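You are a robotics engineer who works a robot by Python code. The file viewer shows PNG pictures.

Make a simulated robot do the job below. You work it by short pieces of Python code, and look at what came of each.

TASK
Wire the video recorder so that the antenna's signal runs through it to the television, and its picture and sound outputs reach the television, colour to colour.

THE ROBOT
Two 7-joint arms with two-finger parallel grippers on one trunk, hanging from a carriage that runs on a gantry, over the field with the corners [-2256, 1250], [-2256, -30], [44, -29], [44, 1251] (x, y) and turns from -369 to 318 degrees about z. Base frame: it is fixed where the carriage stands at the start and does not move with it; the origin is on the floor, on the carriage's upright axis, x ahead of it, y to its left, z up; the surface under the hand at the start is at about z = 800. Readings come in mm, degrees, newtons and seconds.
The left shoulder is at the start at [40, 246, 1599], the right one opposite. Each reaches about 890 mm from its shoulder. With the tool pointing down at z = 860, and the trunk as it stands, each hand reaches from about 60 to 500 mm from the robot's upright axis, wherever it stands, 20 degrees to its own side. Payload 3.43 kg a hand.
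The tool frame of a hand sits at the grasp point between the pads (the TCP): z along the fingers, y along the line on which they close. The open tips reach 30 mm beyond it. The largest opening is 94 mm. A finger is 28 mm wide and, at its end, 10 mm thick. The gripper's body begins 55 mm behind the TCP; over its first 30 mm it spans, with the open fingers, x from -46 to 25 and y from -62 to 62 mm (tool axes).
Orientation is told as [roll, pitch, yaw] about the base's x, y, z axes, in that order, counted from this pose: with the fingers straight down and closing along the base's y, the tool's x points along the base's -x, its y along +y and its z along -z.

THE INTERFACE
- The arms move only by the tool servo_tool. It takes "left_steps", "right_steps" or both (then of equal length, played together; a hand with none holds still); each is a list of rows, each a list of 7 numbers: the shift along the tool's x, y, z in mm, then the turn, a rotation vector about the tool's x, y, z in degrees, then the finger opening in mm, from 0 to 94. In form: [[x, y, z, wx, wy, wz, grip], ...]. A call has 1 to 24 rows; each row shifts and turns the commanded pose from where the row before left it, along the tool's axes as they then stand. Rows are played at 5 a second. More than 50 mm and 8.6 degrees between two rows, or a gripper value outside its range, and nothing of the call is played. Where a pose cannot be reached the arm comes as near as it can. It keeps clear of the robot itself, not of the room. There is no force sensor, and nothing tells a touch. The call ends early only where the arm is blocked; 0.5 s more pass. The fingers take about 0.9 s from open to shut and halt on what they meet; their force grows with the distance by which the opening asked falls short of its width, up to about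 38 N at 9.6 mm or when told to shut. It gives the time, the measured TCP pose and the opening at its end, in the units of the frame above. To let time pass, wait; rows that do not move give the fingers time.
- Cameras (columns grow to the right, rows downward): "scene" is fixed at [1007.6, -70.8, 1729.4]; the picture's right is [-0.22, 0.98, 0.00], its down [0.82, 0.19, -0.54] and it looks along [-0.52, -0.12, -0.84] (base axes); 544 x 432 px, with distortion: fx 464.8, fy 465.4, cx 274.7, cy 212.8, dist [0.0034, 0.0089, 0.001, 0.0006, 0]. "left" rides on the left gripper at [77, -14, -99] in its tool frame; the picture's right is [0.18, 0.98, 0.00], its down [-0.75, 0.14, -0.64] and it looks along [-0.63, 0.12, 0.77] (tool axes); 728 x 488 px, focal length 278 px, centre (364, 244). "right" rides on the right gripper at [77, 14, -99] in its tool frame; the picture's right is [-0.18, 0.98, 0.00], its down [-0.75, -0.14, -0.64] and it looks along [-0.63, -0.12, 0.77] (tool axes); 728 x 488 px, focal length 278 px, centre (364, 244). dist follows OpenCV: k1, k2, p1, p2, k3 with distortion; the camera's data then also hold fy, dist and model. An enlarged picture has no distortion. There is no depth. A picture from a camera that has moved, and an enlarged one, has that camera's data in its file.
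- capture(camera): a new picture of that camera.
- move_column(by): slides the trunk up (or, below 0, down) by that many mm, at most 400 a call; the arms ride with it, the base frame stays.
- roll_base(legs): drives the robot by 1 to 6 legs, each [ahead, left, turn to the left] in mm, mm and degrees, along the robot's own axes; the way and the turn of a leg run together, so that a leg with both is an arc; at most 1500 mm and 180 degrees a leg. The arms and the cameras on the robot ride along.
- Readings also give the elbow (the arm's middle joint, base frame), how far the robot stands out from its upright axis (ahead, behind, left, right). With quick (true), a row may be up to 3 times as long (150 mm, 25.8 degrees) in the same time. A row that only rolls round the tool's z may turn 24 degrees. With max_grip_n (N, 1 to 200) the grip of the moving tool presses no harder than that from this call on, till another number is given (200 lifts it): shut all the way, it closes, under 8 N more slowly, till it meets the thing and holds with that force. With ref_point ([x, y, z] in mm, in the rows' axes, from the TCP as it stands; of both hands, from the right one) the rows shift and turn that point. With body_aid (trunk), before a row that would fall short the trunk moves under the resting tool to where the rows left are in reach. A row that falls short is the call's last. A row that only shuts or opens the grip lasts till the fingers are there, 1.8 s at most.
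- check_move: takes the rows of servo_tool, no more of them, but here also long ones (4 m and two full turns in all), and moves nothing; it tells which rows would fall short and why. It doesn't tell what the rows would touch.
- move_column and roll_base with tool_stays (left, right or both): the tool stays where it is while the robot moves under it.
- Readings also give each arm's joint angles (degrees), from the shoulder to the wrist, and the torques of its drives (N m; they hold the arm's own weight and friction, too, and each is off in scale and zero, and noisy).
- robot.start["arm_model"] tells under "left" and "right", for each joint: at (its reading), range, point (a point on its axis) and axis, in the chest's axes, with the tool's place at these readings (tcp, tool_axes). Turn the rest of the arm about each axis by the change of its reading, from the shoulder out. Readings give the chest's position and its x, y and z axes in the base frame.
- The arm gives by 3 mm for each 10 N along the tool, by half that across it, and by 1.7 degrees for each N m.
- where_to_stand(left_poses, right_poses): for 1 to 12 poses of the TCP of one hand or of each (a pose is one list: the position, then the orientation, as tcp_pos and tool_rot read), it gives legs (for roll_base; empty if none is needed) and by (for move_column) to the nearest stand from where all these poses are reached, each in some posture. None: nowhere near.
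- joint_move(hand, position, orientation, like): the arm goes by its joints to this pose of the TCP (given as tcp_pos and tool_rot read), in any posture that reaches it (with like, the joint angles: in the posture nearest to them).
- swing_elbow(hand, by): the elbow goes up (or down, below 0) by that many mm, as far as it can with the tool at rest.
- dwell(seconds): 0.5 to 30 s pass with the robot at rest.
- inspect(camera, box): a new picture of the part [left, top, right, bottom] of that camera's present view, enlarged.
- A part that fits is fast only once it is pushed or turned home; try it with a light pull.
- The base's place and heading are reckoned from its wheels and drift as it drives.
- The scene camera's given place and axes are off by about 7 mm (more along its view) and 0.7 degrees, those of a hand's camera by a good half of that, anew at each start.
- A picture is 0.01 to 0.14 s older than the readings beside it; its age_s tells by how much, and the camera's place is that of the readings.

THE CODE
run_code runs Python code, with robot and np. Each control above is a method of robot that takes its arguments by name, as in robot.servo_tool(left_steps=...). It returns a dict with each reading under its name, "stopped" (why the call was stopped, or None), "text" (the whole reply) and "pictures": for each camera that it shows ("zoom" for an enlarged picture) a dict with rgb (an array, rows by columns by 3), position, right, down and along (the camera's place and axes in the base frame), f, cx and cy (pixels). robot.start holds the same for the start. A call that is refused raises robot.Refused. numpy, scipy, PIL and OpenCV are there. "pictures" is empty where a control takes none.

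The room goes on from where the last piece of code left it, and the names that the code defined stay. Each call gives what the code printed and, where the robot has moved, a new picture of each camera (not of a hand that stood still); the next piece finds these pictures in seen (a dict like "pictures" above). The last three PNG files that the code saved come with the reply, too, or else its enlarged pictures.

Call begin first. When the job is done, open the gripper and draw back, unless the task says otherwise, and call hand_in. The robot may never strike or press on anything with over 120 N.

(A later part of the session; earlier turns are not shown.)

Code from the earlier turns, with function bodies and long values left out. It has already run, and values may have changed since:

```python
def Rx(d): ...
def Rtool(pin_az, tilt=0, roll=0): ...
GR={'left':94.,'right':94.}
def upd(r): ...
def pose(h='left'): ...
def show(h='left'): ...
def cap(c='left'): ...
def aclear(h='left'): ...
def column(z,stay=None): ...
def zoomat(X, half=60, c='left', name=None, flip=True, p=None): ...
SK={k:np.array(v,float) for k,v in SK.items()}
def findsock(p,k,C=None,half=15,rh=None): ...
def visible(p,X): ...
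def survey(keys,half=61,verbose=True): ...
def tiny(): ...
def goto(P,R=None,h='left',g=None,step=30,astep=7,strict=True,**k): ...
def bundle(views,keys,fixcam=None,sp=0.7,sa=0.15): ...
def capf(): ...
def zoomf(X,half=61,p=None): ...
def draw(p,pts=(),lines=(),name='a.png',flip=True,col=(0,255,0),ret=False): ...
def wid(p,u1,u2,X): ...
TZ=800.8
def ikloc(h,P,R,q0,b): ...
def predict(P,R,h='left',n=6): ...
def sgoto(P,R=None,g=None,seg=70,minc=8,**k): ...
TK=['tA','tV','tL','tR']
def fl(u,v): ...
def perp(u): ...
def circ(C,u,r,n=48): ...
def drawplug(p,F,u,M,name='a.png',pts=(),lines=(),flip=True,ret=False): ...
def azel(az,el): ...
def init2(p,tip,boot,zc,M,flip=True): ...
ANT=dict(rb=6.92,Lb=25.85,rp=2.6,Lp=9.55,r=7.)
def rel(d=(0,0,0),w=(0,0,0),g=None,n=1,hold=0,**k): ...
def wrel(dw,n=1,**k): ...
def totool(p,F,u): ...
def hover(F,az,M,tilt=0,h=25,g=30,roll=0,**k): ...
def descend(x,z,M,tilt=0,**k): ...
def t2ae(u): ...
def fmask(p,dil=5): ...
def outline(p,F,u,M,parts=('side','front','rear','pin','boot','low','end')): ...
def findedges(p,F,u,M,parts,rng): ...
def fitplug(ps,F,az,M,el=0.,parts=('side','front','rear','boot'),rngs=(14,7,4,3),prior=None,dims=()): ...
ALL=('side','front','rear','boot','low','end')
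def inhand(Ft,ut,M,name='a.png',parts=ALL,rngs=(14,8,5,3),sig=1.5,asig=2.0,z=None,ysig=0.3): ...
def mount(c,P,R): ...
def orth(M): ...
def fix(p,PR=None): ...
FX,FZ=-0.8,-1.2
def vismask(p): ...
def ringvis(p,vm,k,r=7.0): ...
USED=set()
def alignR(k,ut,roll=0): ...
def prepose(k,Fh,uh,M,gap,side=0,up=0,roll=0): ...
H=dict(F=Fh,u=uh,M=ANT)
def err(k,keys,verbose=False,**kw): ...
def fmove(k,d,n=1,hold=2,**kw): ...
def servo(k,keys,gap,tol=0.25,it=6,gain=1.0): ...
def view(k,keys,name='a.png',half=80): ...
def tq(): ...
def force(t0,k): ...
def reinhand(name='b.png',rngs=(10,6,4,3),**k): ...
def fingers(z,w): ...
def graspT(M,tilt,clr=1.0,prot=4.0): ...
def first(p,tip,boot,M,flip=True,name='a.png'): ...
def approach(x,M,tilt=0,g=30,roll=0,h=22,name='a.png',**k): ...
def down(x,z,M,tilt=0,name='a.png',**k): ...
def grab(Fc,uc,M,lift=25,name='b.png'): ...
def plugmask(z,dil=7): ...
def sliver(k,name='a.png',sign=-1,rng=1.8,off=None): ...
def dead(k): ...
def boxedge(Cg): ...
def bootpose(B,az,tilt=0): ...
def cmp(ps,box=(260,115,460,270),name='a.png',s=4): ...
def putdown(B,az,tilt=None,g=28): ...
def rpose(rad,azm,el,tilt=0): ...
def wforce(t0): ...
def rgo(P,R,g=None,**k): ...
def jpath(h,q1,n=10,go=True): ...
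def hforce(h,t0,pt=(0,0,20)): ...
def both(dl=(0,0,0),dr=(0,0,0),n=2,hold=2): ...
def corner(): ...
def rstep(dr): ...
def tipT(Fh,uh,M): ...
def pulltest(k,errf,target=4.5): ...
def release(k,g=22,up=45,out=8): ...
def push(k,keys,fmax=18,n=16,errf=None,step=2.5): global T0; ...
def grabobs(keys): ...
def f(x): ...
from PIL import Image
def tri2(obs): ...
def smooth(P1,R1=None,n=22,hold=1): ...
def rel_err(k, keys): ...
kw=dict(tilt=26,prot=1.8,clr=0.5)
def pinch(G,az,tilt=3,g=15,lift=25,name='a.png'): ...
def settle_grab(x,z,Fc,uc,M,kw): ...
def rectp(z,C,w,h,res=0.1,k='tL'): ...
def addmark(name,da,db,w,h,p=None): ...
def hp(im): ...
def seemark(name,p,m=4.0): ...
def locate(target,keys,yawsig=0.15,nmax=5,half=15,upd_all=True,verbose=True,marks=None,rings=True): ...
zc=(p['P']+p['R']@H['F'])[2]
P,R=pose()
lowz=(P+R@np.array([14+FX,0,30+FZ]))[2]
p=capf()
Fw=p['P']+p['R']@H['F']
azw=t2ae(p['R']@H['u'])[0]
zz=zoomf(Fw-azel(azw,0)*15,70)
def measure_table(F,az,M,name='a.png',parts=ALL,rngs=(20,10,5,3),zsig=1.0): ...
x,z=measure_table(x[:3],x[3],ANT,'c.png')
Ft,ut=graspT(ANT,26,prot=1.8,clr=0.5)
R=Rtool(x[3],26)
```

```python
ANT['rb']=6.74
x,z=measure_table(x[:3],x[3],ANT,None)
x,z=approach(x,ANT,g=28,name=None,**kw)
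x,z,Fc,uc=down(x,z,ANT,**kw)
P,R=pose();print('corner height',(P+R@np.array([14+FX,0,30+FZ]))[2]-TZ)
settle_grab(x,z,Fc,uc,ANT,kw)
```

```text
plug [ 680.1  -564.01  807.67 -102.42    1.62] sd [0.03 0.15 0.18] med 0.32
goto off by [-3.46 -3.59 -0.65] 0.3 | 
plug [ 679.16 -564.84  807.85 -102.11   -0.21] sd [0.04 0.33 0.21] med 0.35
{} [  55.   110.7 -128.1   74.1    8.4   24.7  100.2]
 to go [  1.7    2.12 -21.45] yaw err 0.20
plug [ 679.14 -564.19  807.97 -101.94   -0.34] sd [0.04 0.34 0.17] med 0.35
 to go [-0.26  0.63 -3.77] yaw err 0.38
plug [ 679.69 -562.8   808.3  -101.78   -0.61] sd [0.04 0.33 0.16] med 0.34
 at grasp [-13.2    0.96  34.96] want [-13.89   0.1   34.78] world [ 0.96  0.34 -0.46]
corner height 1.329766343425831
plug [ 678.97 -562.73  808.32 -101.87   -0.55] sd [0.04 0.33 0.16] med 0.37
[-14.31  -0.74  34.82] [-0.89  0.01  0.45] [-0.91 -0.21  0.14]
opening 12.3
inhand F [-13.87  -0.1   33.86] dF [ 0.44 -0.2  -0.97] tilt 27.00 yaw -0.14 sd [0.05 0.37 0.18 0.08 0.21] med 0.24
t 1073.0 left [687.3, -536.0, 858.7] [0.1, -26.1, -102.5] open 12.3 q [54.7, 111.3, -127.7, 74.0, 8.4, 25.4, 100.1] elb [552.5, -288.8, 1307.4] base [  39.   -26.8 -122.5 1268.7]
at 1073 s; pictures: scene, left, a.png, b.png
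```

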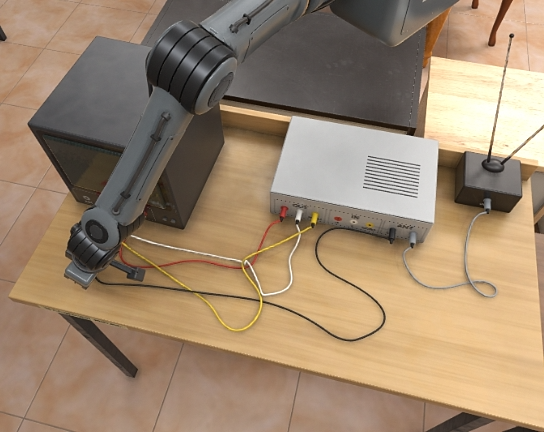

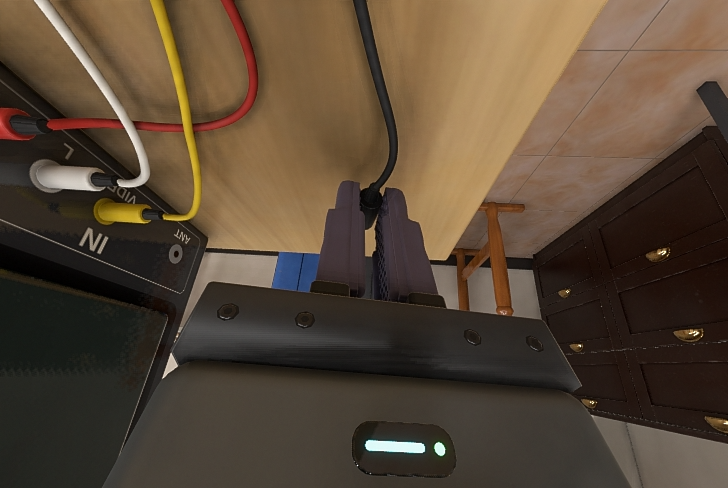

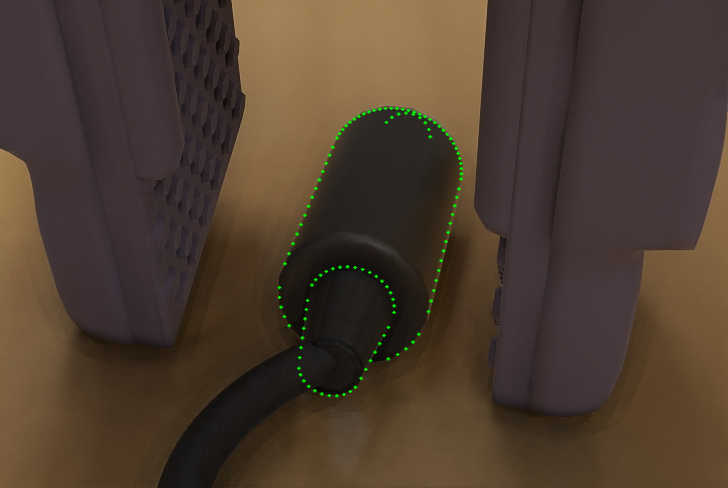

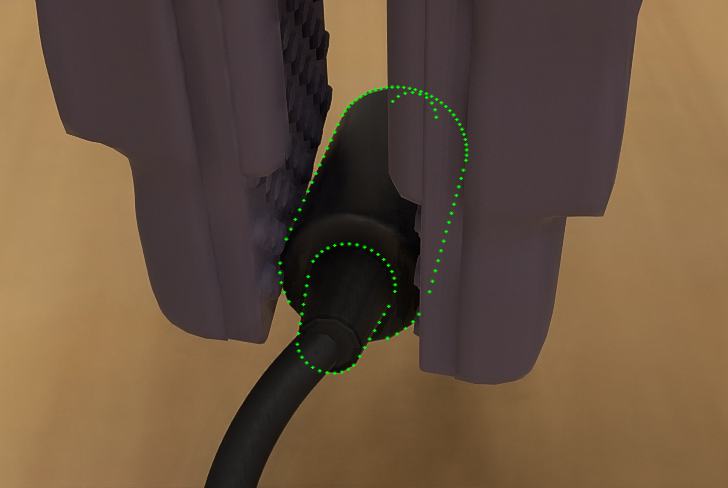

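```python
t=np.radians(26.8);H.update(F=np.array([-14.0,0.05,34.2]),u=np.array([-np.cos(t),0,np.sin(t)]))
RL=12
for g,sd_,up in [(60,0,15),(24,-34,2),(24,0,2),(-10,0,0)]:
    P,R=prepose('tA',H['F'],H['u'],ANT,g,up=up,side=sd_,roll=RL);print(P,predict(P,R))
P,R=prepose('tA',H['F'],H['u'],ANT,60,up=15,side=0,roll=RL)
smooth(P,R,n=24,hold=0);rel(hold=2)
show('left');print(aclear('left'))
MARKS=['TR','IN','ANTl','TL','BL']
locate('tA',TK)
```

```text
[ 610.74 -634.61  875.71] ((74, 'tv'), array([ 24.26,  92.66, -93.86,  46.98,   6.92,  63.06,  35.38]), np.float64(0.04029143719252957))
[ 573.04 -666.71  862.71] ((46, 'tv'), array([ 33.87,  87.79, -85.84,  43.63, -27.48,  59.23,  10.52]), np.float64(0.010615178463157232))
[ 574.79 -632.76  862.71] ((59, 'tv'), array([ 25.11,  95.27, -89.67,  57.  ,  -2.86,  55.75,  28.56]), np.float64(0.025738300393968974))
[ 540.84 -631.01  860.71] ((41, 'tv'), array([ 24.74,  97.81, -86.13,  65.54,  -6.88,  49.65,  27.09]), np.float64(0.007130843846426506))
left joints allow a turn about the tool's z of: [220.0, -160.0]
t 1078.6 left [611.2, -634.0, 875.4] [13.5, -26.4, 171.4] open 12.3 q [28.2, 92.2, -98.6, 46.2, 9.4, 63.2, 37.7] elb [509.4, -377.6, 1252.2] base [  39.   -26.8 -122.5 1268.8]
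{}
locate tA ['TR:0.99', 'IN:1.00'] shift [-1.1   0.28  0.07  0.03  0.01] sd [0.62 0.22 0.28] rms 0.09
at 1079 s; pictures: scene, left, 2564_zoom.png, 2565_zoom.png, 2566_zoom.png
```

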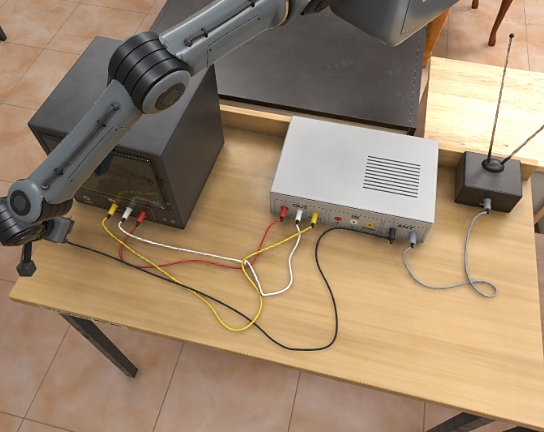

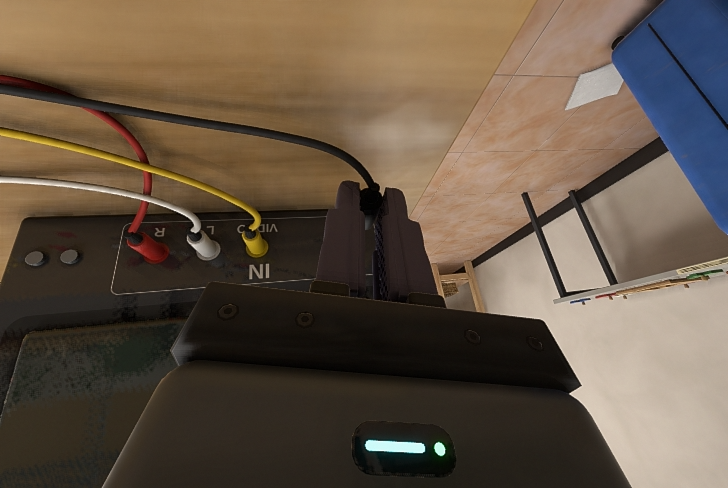

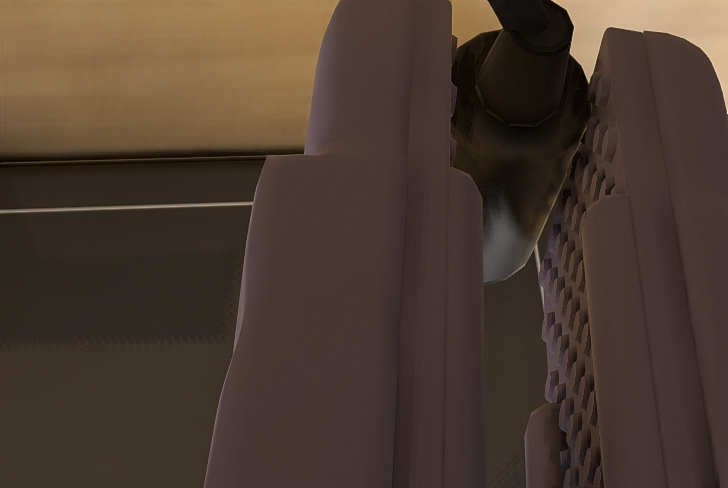

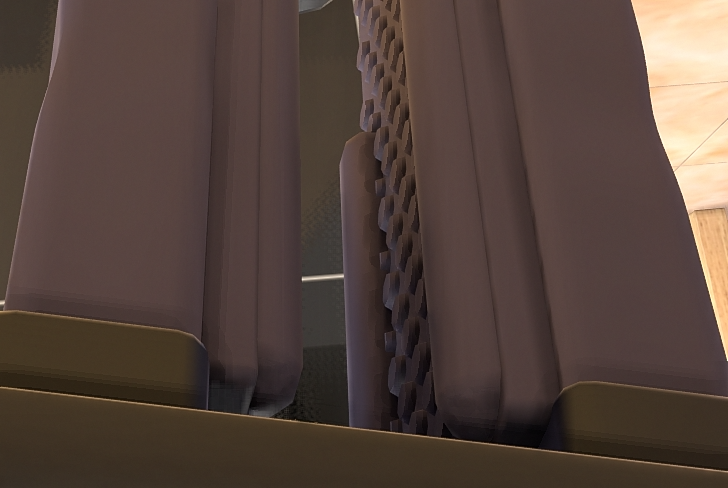

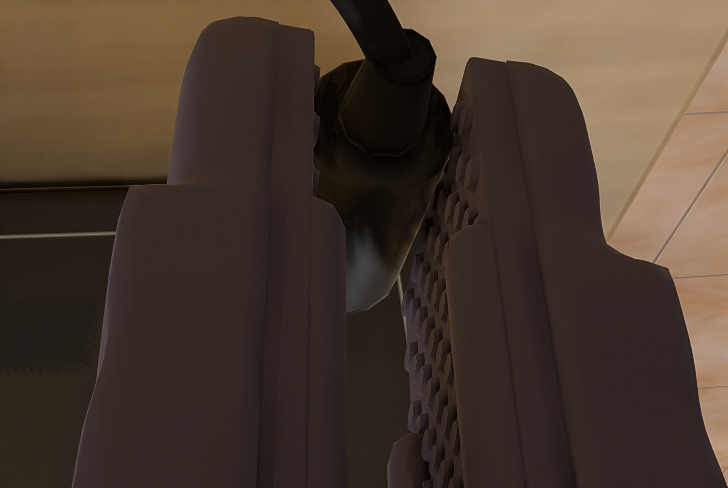

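```python
P,R=prepose('tA',H['F'],H['u'],ANT,22,up=2,side=-35,roll=RL)
sgoto(P,R,step=10,astep=4);rel(hold=2)
show('left');print(aclear('left'))
locate('tA',TK,marks=['TR','IN'],rings=False)
locate('tA',TK,marks=['TR','IN'],half=6)
F0,u0=H['F'].copy(),H['u'].copy()
F,u=reinhand('b.png')
view('tA',TK,half=110)
```

```text
t 1080.9 left [568.7, -667.2, 862.6] [13.3, -26.1, 171.0] open 12.3 q [29.0, 87.9, -79.6, 44.2, -29.5, 58.1, 9.1] elb [495.6, -398.1, 1233.0] base [  39.   -26.8 -122.5 1268.8]
{'tv': (45, 44)}
too few marks ['IN:1.00']
locate tA ['tA'] shift [-0.5  -0.59 -0.27  0.    0.  ] sd [0.74 0.1  0.33] rms 0.01
locate tA ['tA', 'IN:1.00'] shift [ 0.67 -0.04  0.32  0.07  0.03] sd [0.33 0.1  0.15] rms 0.21
inhand F [-13.67  -0.08  33.63] dF [ 0.33 -0.13 -0.57] tilt 27.11 yaw 0.12 sd [0.46 0.08 0.21 0.11 0.25] med 0.17
at 1081 s; pictures: scene, left, b.png, a.png
```

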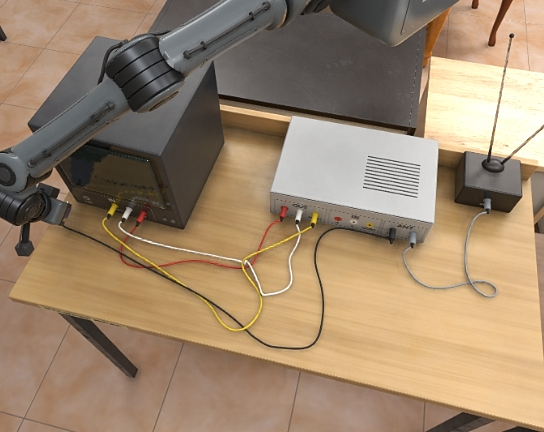

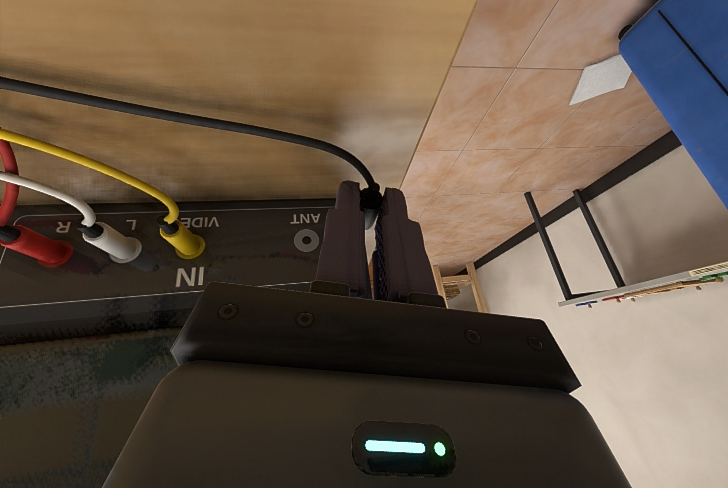

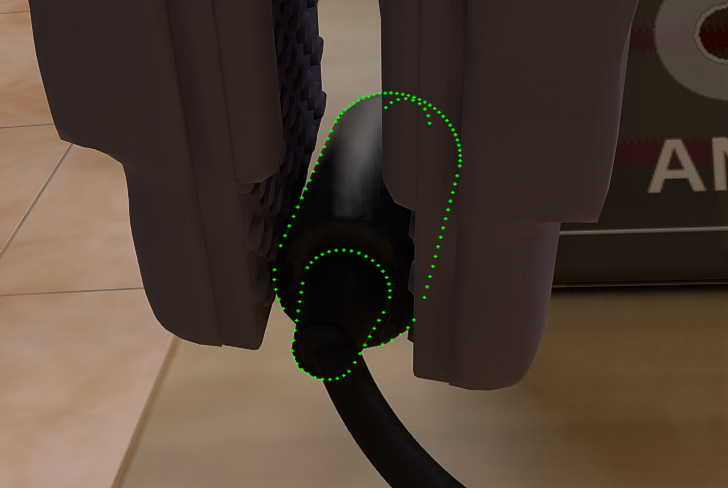

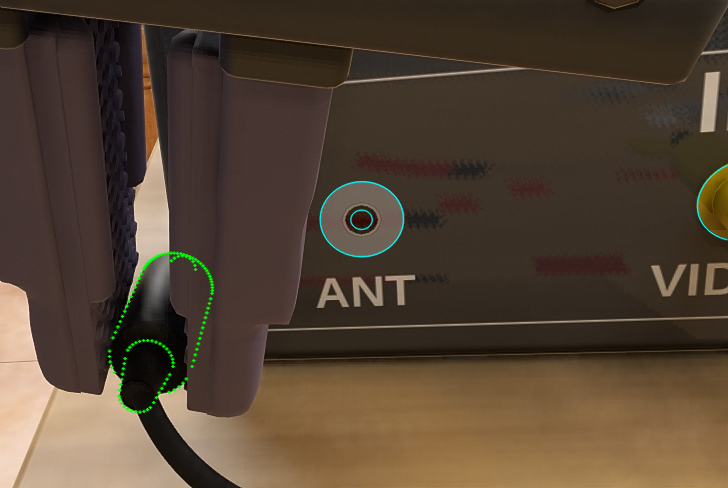

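```python
locate('tA',TK,marks=['IN','ANTl'],half=6)
p=capf()
ims=[addmark(nm,*v,p=p) for nm,v in dict(IN=(-36,19.5,24,16),VI=(-50,-19,16,16),Ll=(0,-19,14,16)).items()]
Image.fromarray(np.clip(np.hstack(ims)*1.6,0,255).astype(np.uint8)).save('b.png')
t=np.radians(27.0);H.update(F=np.array([-13.9,0.05,34.0]),u=np.array([-np.cos(t),0,np.sin(t)]))
MARKS=['IN','VI','Ll','TR']
P,R=prepose('tA',H['F'],H['u'],ANT,7,up=0.3,roll=RL)
sgoto(P+[10,0,0],R,step=10,astep=4);sgoto(P,R,step=6);rel(hold=2)
e,p=err('tA',TK,verbose=True)
sliver('tA',rng=2.0,sign=-1)
show('left');print(aclear('left'))
```

```text
locate tA ['tA', 'IN:1.00', 'ANTl:0.99'] shift [ 0.06 -0.05  0.06  0.03  0.02] sd [0.29 0.08 0.14] rms 0.34
locate tA ['IN:1.00', 'VI:0.99', 'Ll:0.86', 'TR:1.00'] shift [ 0.57  0.43 -0.85  0.01  0.07] sd [0.38 0.11 0.19] rms 0.40
  gap 5.26 side -1.18 up 0.16 | yaw 0.06 pitch -0.03 tcp [555.4, -632.9, 859.4]
  sliver n=41 inl 0.98 shift [-0.    0.29  0.01] -> gap 5.26 side -1.47 up 0.14
t 1083.6 left [555.4, -632.9, 859.4] [13.6, -26.3, 170.8] open 12.3 q [24.1, 96.4, -87.1, 61.4, -4.4, 52.6, 28.1] elb [511.2, -373.3, 1276.1] base [  39.   -26.8 -122.5 1268.8]
{'tv': (48, 28)}
at 1084 s; pictures: scene, left, b.png, a.png
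```

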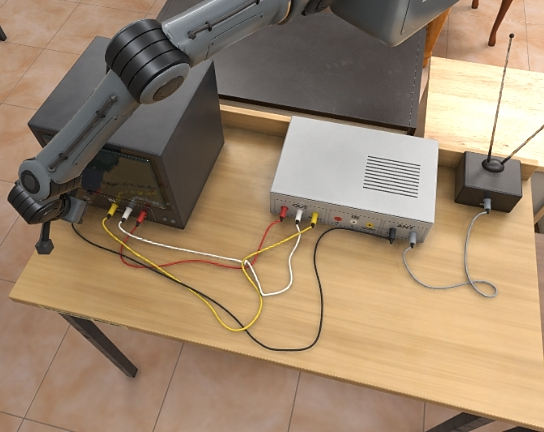

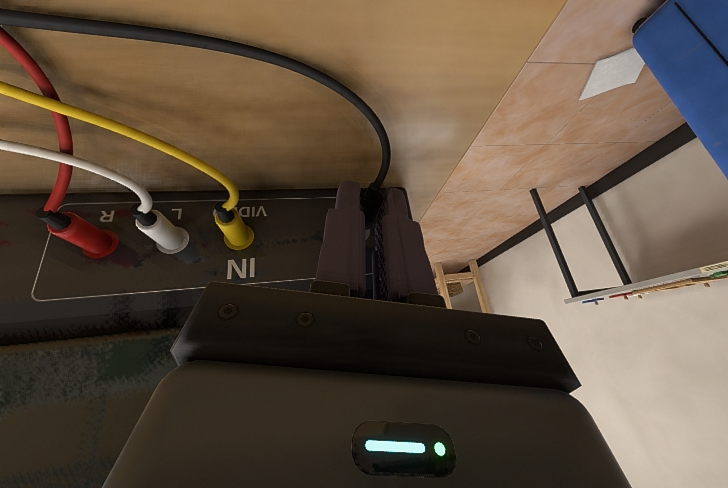

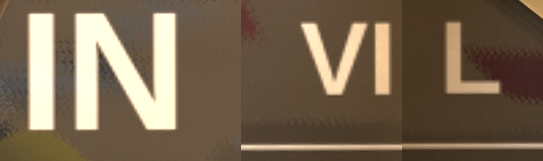

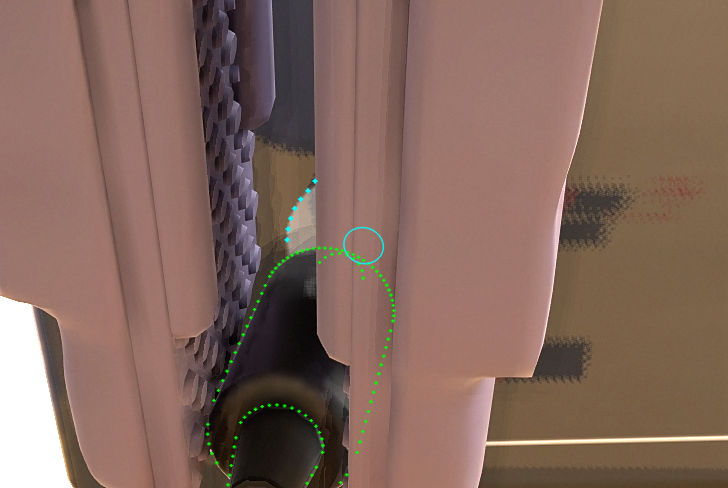

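```python
e,p=servo('tA',TK,3.0,tol=0.45,gain=0.75)
sliver('tA',rng=1.5,sign=-1,name=None)
ok=push('tA',TK);print(ok,aclear('left'))
view('tA',TK)
```

```text
gap 5.30 side -1.19 up 0.16 | yaw 0.06 pitch -0.03 tcp [555.4, -632.9, 859.4]
  gap 3.85 side -0.47 up -0.05 | yaw 0.14 pitch -0.00 tcp [553.7, -631.1, 859.7]
  gap 3.75 side 0.52 up 0.04 | yaw 0.03 pitch 0.02 tcp [555.2, -633.1, 860.0]
  gap 2.93 side -0.81 up -0.08 | yaw 0.12 pitch -0.03 tcp [553.2, -633.0, 860.2]
  gap 3.52 side 0.55 up -0.13 | yaw 0.12 pitch -0.00 tcp [554.7, -632.4, 859.7]
  gap 2.74 side 0.18 up 0.96 | yaw 0.09 pitch 0.03 tcp [553.0, -632.0, 861.0]
  gap 2.63 side 0.19 up -0.22 | yaw 0.08 pitch -0.00 tcp [552.4, -631.2, 859.2]
  sliver n=52 inl 0.96 shift [ 0.    0.31 -0.01] -> gap 2.63 side -0.12 up -0.21
  gap 2.61 side 0.19 up -0.23 | yaw 0.08 pitch -0.00 tcp [552.4, -631.2, 859.2]
  gap 0.76 side 0.21 up 0.06 | yaw -0.00 pitch -0.06 tcp [551.1, -632.2, 860.2]
     force [-0.  -0.6 -2.1]
  gap -0.90 side 0.22 up 0.08 | yaw -0.05 pitch -0.24 tcp [548.9, -631.1, 861.2]
     force [-2.5  0.5 -0.2]
  gap -1.55 side 0.18 up -0.01 | yaw -0.22 pitch -0.44 tcp [547.6, -632.1, 860.8]
     force [-4.8  1.   1.8]
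  gap -2.69 side 0.19 up -0.03 | yaw -0.13 pitch -0.48 tcp [547.0, -632.2, 860.0]
     force [-5.8  0.2 -0. ]
  gap -3.89 side 0.20 up -0.02 | yaw 0.12 pitch -0.88 tcp [546.4, -631.6, 860.9]
     force [-8.4 -0.5  0. ]
  gap -7.12 side 0.20 up 0.13 | yaw -0.10 pitch -1.06 tcp [542.1, -630.1, 861.0]
     force [-8.8  0.4  2. ]
  gap -8.49 side 0.25 up 0.07 | yaw -0.07 pitch -1.16 tcp [541.5, -631.8, 860.9]
     force [-9.5  1.7  2.7]
  gap -8.41 side 0.23 up 0.08 | yaw -0.25 pitch -1.40 tcp [541.3, -631.8, 861.1]
     force [-11.9   1.8   3.9]
  gap -8.58 side 0.26 up 0.17 | yaw -0.33 pitch -1.85 tcp [541.0, -631.7, 861.4]
     force [-15.8   2.6   5.9]
  gap -8.67 side 0.28 up 0.15 | yaw -0.41 pitch -2.16 tcp [540.2, -631.5, 862.5]
     force [-19.2   3.1   7.3]
force limit
False {'tv': (39, 10)}
at 1095 s; pictures: scene, left, a.png
```

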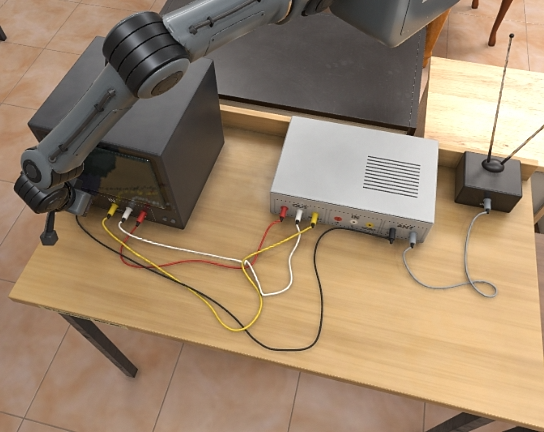

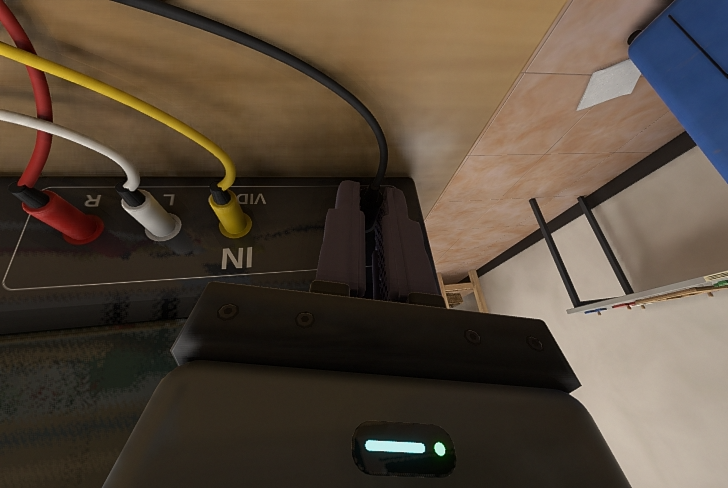

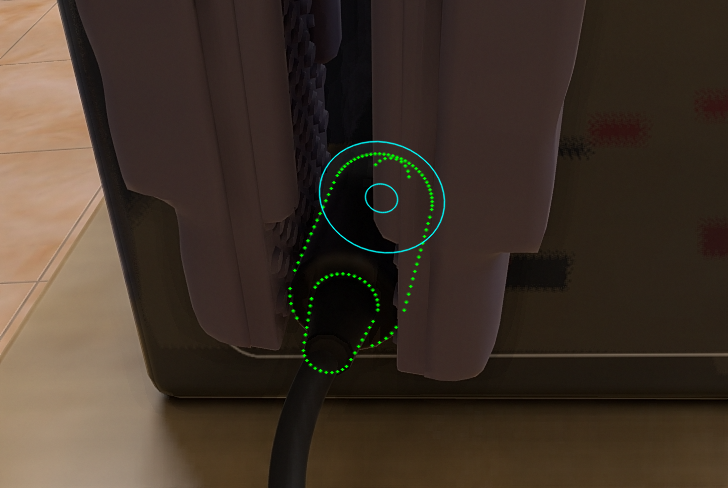

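```python
e=pulltest('tA',lambda:err('tA',TK)[0])
if e[0]<-7.8:
    release('tA',g=24,up=20,out=22)
    P,R=pose();sgoto(P+[15,75,5],R,step=12);rel(hold=2)
    z=zoomf(SK['tA']+[15,0,0],61);q=dict(z);q['rgb']=np.clip(z['rgb']*1.8,0,255).astype(np.uint8);draw(q)
print(USED);show('left')
```

```text
gap -8.57 side 0.29 up 0.35 | yaw -0.01 pitch -1.19 tcp [540.7, -631.8, 862.0]
     pull [-10.7  -2.1  -0.5]
  gap -8.36 side 0.28 up 0.40 | yaw 0.49 pitch -0.03 tcp [540.7, -630.9, 861.1]
     pull [-1.6 -5.9 -6.2]
  gap -8.30 side 0.29 up 0.39 | yaw 0.55 pitch 0.40 tcp [541.0, -631.0, 860.8]
     pull [ 3.3 -4.3 -6.1]
  gap -8.13 side 0.26 up 0.40 | yaw 0.61 pitch 0.85 tcp [541.2, -631.0, 860.6]
     pull [ 6.4 -4.7 -7.5]
{'vAI', 'vL', 'tA', 'ant', 'vAO', 'vV', 'tL', 'tV', 'tR', 'vR'}
t 1105.4 left [576.7, -555.1, 885.5] [13.3, -26.1, 171.0] open 23.7 q [28.9, 107.4, -101.6, 75.4, 7.0, 49.5, 30.7] elb [530.7, -337.6, 1330.5] base [  38.9  -25.7 -122.5 1269.4]
at 1105 s; pictures: scene, left, a.png
```

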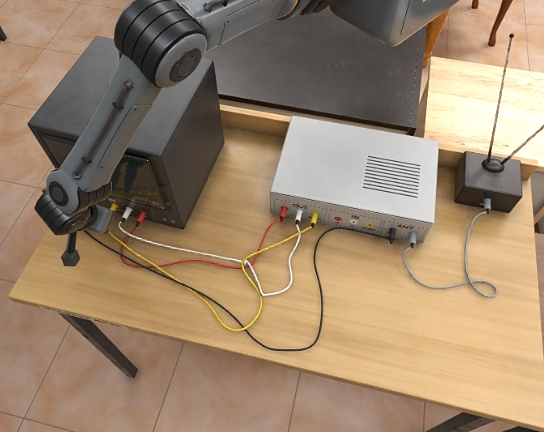

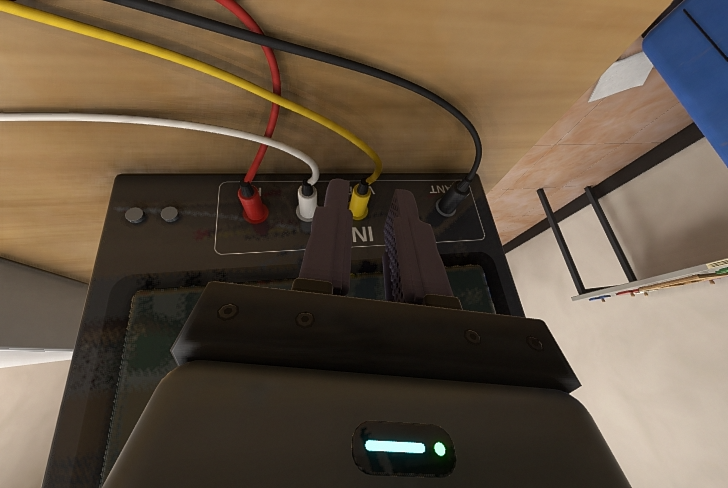

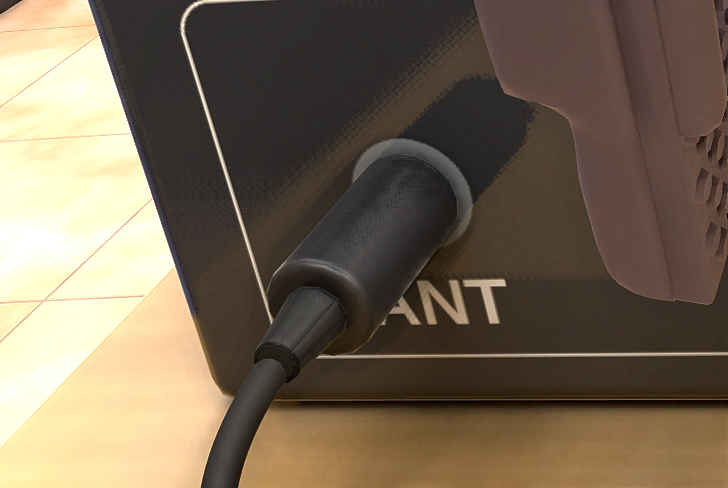

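```python
P,R=pose();sgoto(P+[50,40,20],R)
Rv=Rtool(-100,12);Pv=np.array([600,-470,880.]);print(predict(Pv,Rv))
sgoto(Pv+[40,0,10],Rv,g=60);sgoto(Pv,Rv,step=10);rel(hold=2);show('left');print(aclear('left'))
p=capf()
z=zoomf(SK['tA']+[12,0,0],61,p=p);q=dict(z);q['rgb']=np.clip(z['rgb']*1.8,0,255).astype(np.uint8);draw(q)
z=zoomf(SK['tL']+[12,0,0],100,p=p);q=dict(z);q['rgb']=np.clip(z['rgb']*1.4,0,255).astype(np.uint8);draw(q,name='b.png')
```

```text
((29, 'tv'), array([  44.57,  122.31, -108.55,  100.44,  -16.87,   12.2 ,   96.76]), np.float64(0.03592114186068217))
t 1112.8 left [600.0, -470.3, 880.9] [0.3, -11.5, -100.1] open 59.4 q [44.7, 122.6, -108.2, 101.0, -17.7, 11.6, 96.7] elb [543.3, -255.9, 1371.2] base [  38.9  -25.7 -122.5 1269.4]
{'tv': (26, 14)}
at 1113 s; pictures: scene, left, a.png, b.png
```

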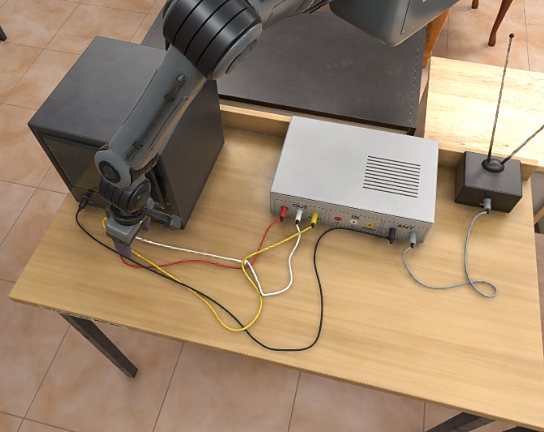

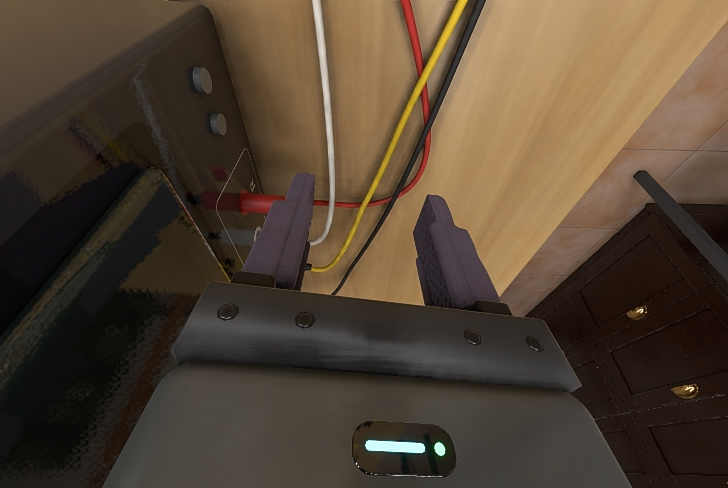

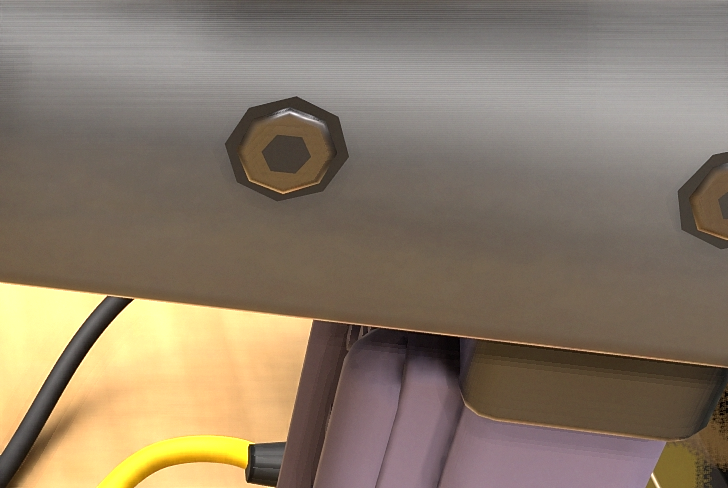

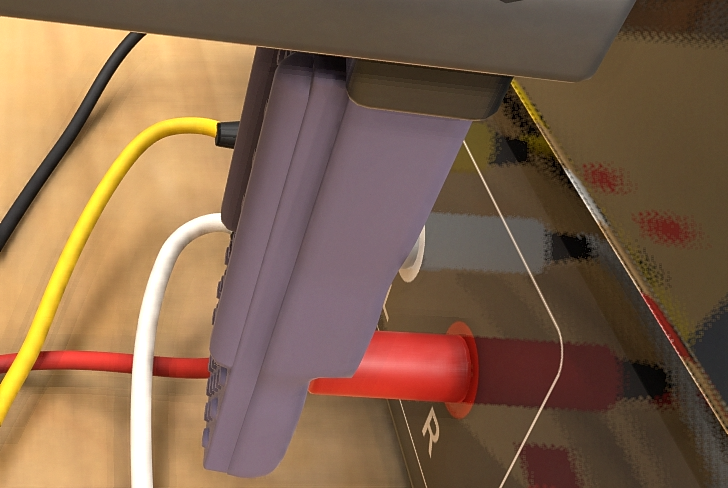

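```python
Rv=Rtool(-100,20);Pv=np.array([615,-520,945.]);print(predict(Pv,Rv))
wrel((15,0,15),n=2,g=8)
sgoto(Pv,Rv,g=8,step=12);rel(hold=2);show('left');print(aclear('left'))
p=capf()
z=zoomf(SK['tA']+[12,0,0],61,p=p);q=dict(z);q['rgb']=np.clip(z['rgb']*1.8,0,255).astype(np.uint8);draw(q)
z=zoomf(SK['tL']+[12,0,0],90,p=p);q=dict(z);q['rgb']=np.clip(z['rgb']*1.4,0,255).astype(np.uint8);draw(q,name='b.png')
```

```text
((32, 'tv'), array([  45.73,  127.47, -101.26,   98.61,  -17.77,   17.48,   96.25]), np.float64(0.00016958155152928535))
t 1116.2 left [614.9, -520.2, 942.7] [-0.3, -19.7, -100.0] open 7.1 q [45.6, 127.2, -101.5, 98.6, -17.7, 17.4, 96.4] elb [539.5, -236.4, 1391.0] base [  38.9  -25.7 -122.5 1269.4]
{'tv': (64, 34)}
at 1116 s; pictures: scene, left, a.png, b.png
```

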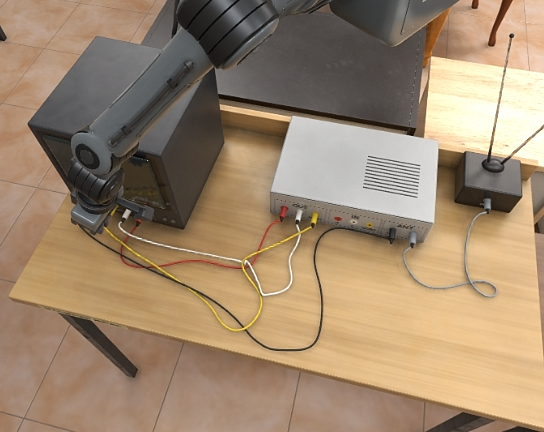

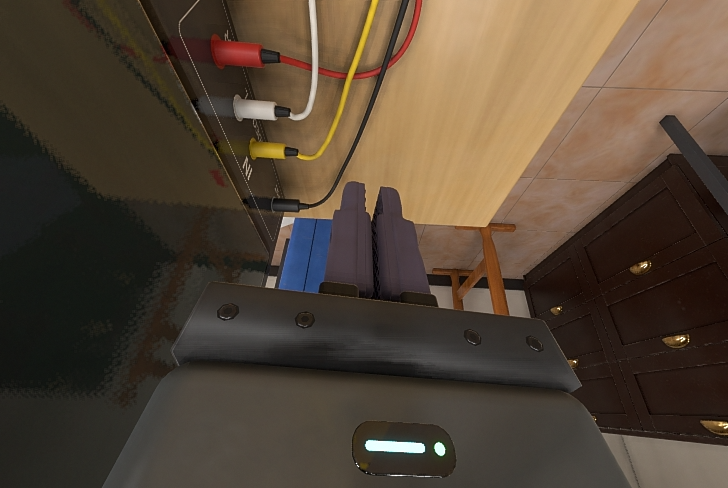

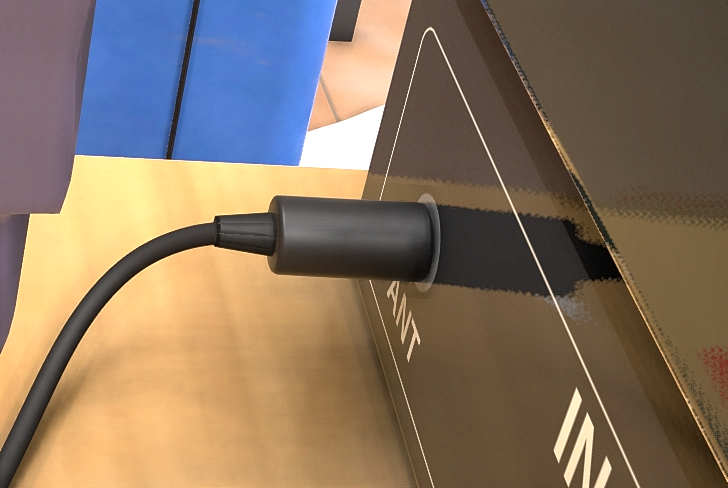

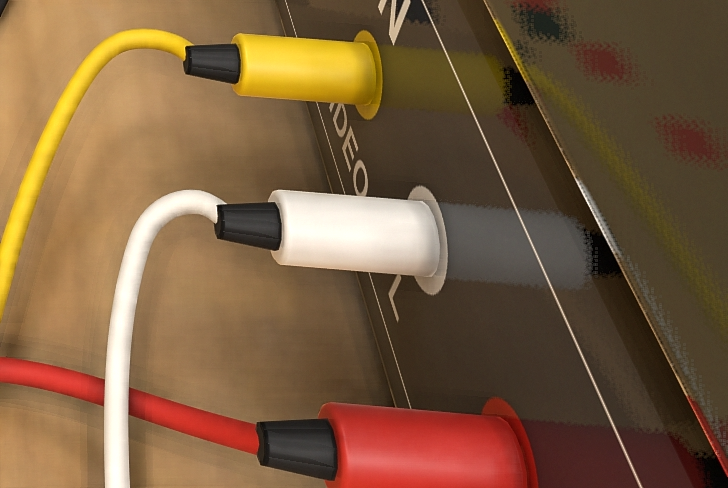

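```python
P,R=pose();sgoto(P+[50,60,30],R,g=30)
sgoto((600,-280,960),Rtool(-150,5));rel(hold=2);show('left')
p=capf()
z=zoomf((570,-225,812),90,p=p);draw(z,name='a.png')
print({k:SK[k].round(1) for k in TK})
s=cap('scene')
z=zoomat((350,230),90,c='scene',name='z1.png')
z=zoomat((470,215),60,c='scene',name='z2.png')
```

```text
t 1120.9 left [597.9, -276.9, 962.1] [-0.5, -4.9, -149.8] open 30.1 q [20.8, 139.5, -119.3, 118.5, 2.3, 20.9, 41.7] elb [480.7, -238.1, 1487.3] base [  40.2  -26.2 -122.5 1271. ]
{'tA': array([ 510.4, -634.8,  836.6]), 'tV': array([ 514.2, -561.9,  836.6]), 'tL': array([ 516.1, -526. ,  836.6]), 'tR': array([ 517.9, -490.1,  836.6])}
at 1121 s; pictures: scene, left, a.png, z1.png, z2.png
```

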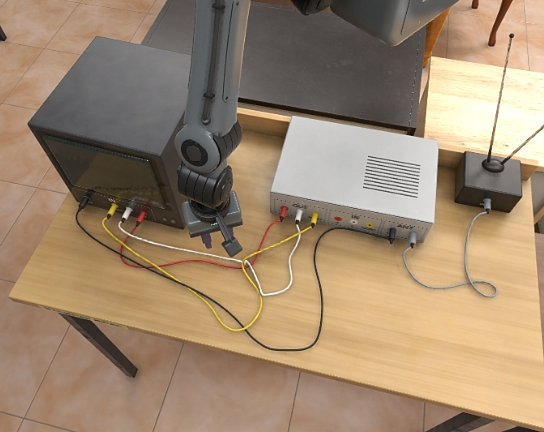

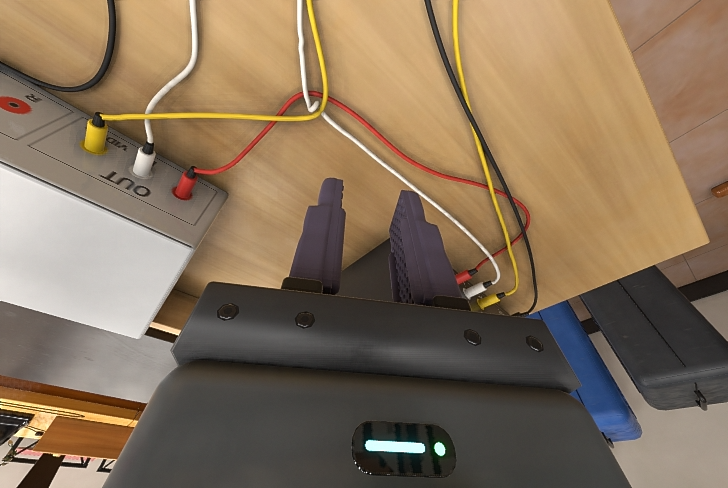

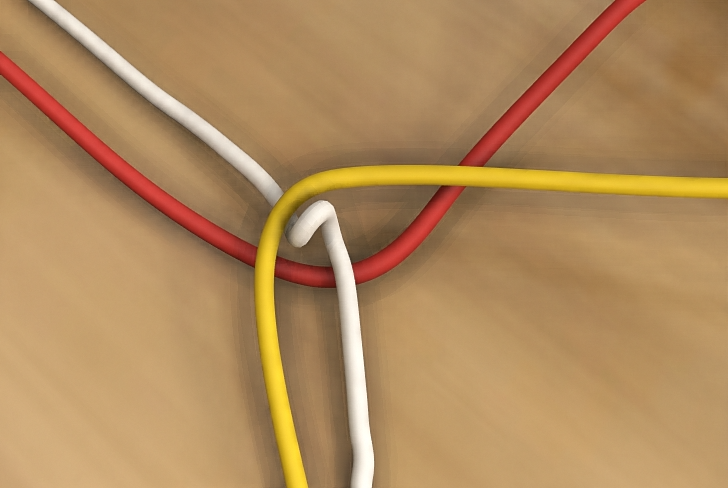

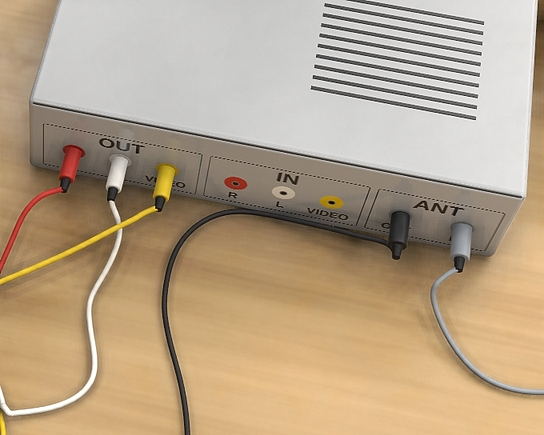

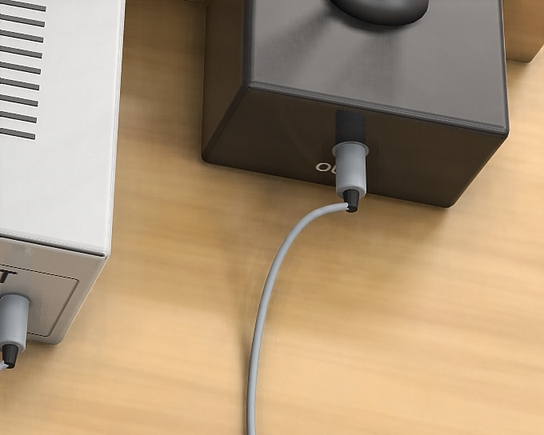

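```python
sgoto((700,-330,1080),Rtool(-135,4),g=80)
column(1470)
GR['right']=80.
robot.servo_tool(right_steps=[[0,0,0,0,0,0,80]]*3)
r=upd(robot.dwell(seconds=3))
show('left');show('right')
s=cap('scene')
cmp(s,box=(0,0,544,432),s=2,name='a.png')
Image.fromarray(s['rgb']).resize((1088,864),Image.LANCZOS).save('sc.png')
z=zoomat((120,210),70,c='scene',name='z1.png')
```

```text
t 1130.1 left [698.6, -331.7, 1277.9] [-0.1, -4.2, -135.3] open 79.5 q [13.3, 143.7, -113.3, 99.4, 6.3, 44.2, 63.1] elb [453.3, -253.9, 1713.1] base [  40.1  -26.  -122.5 1467.2]
t 1130.1 right [-781.7, -383.5, 1699.1] [-121.2, -67.9, -25.5] open 80.4 q [-33.7, 140.0, 27.2, 74.2, -11.5, -33.0, 115.2] elb [-457.5, 39.0, 1674.8] base [  40.1  -26.  -122.5 1467.2]
at 1130 s; pictures: scene, right, left, a.png, sc.png, z1.png
```

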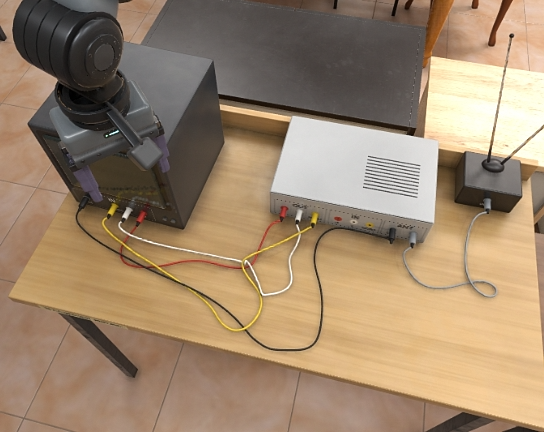

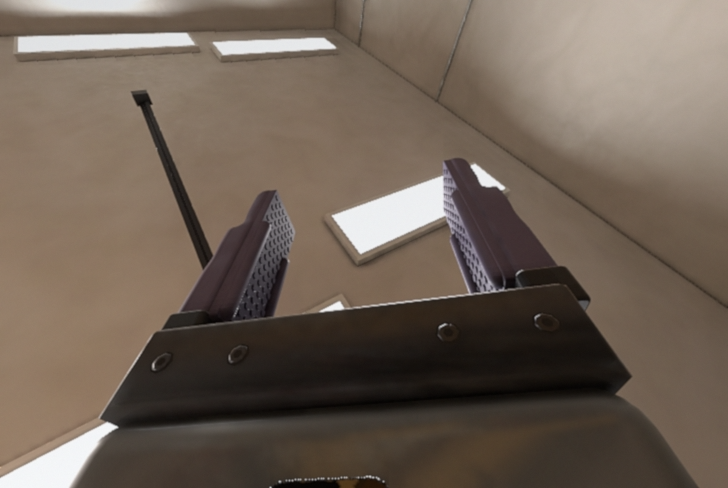

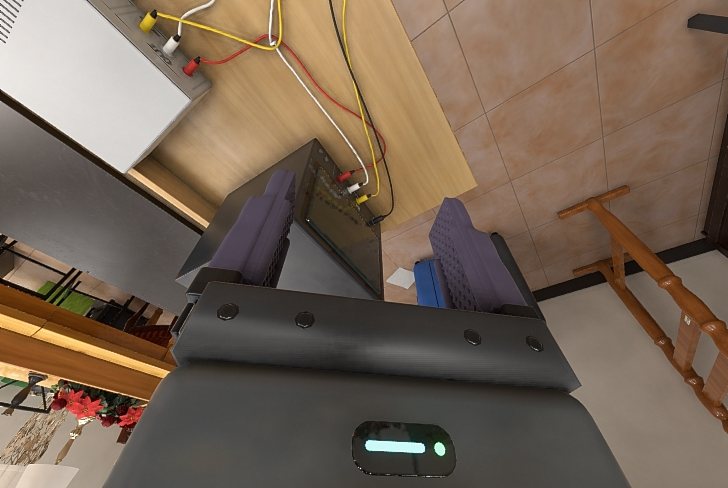

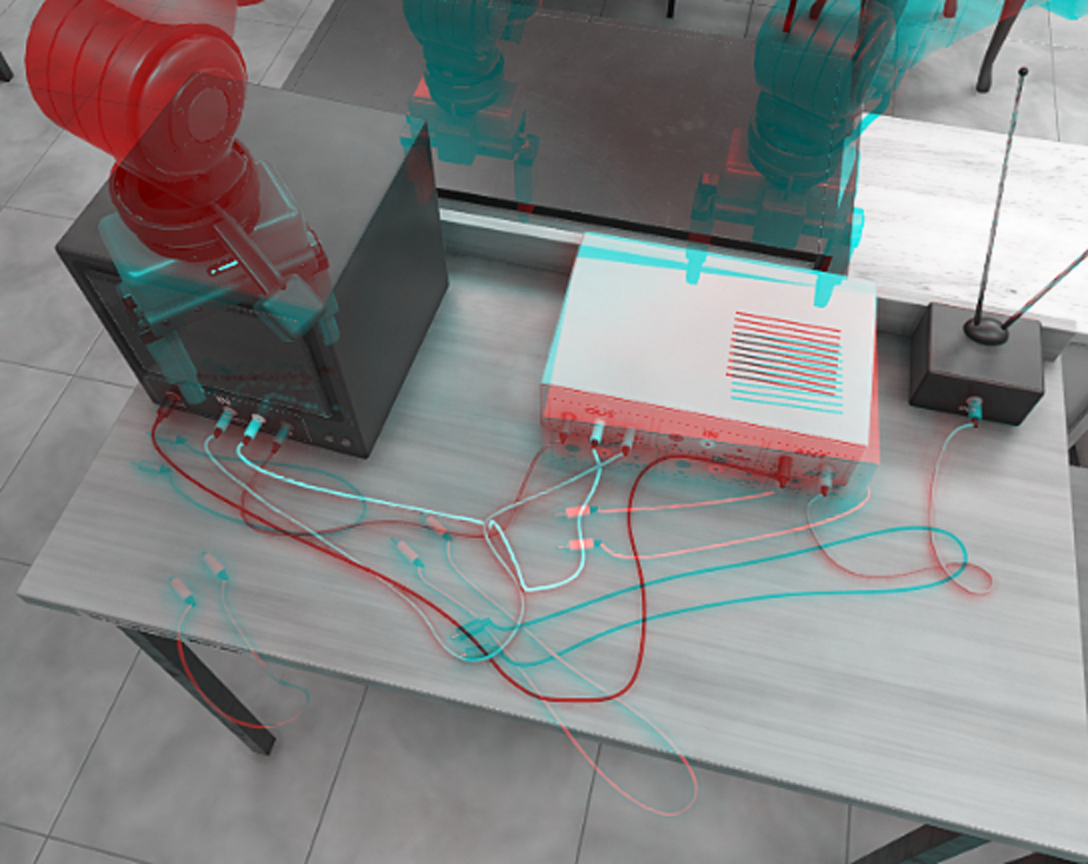

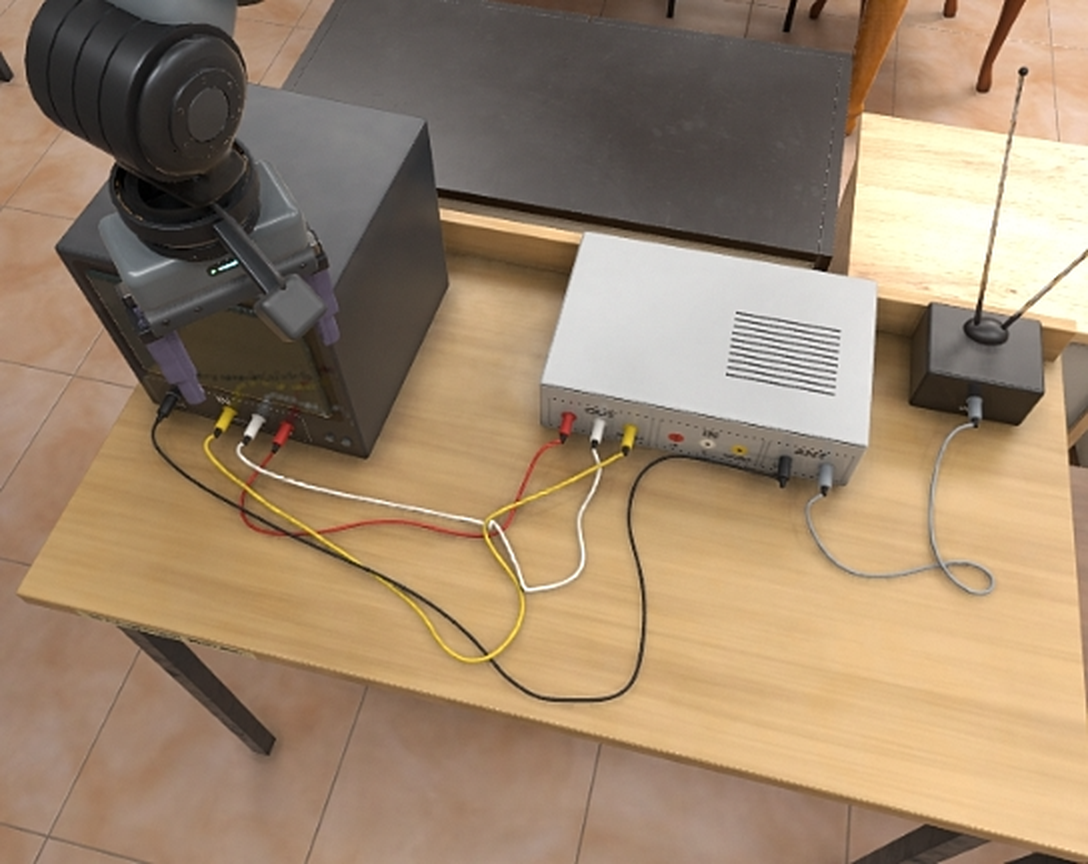

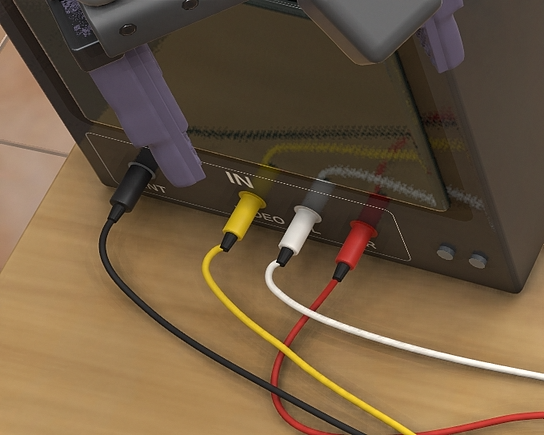

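Request:
hand_in()

```text
Handed in.
```

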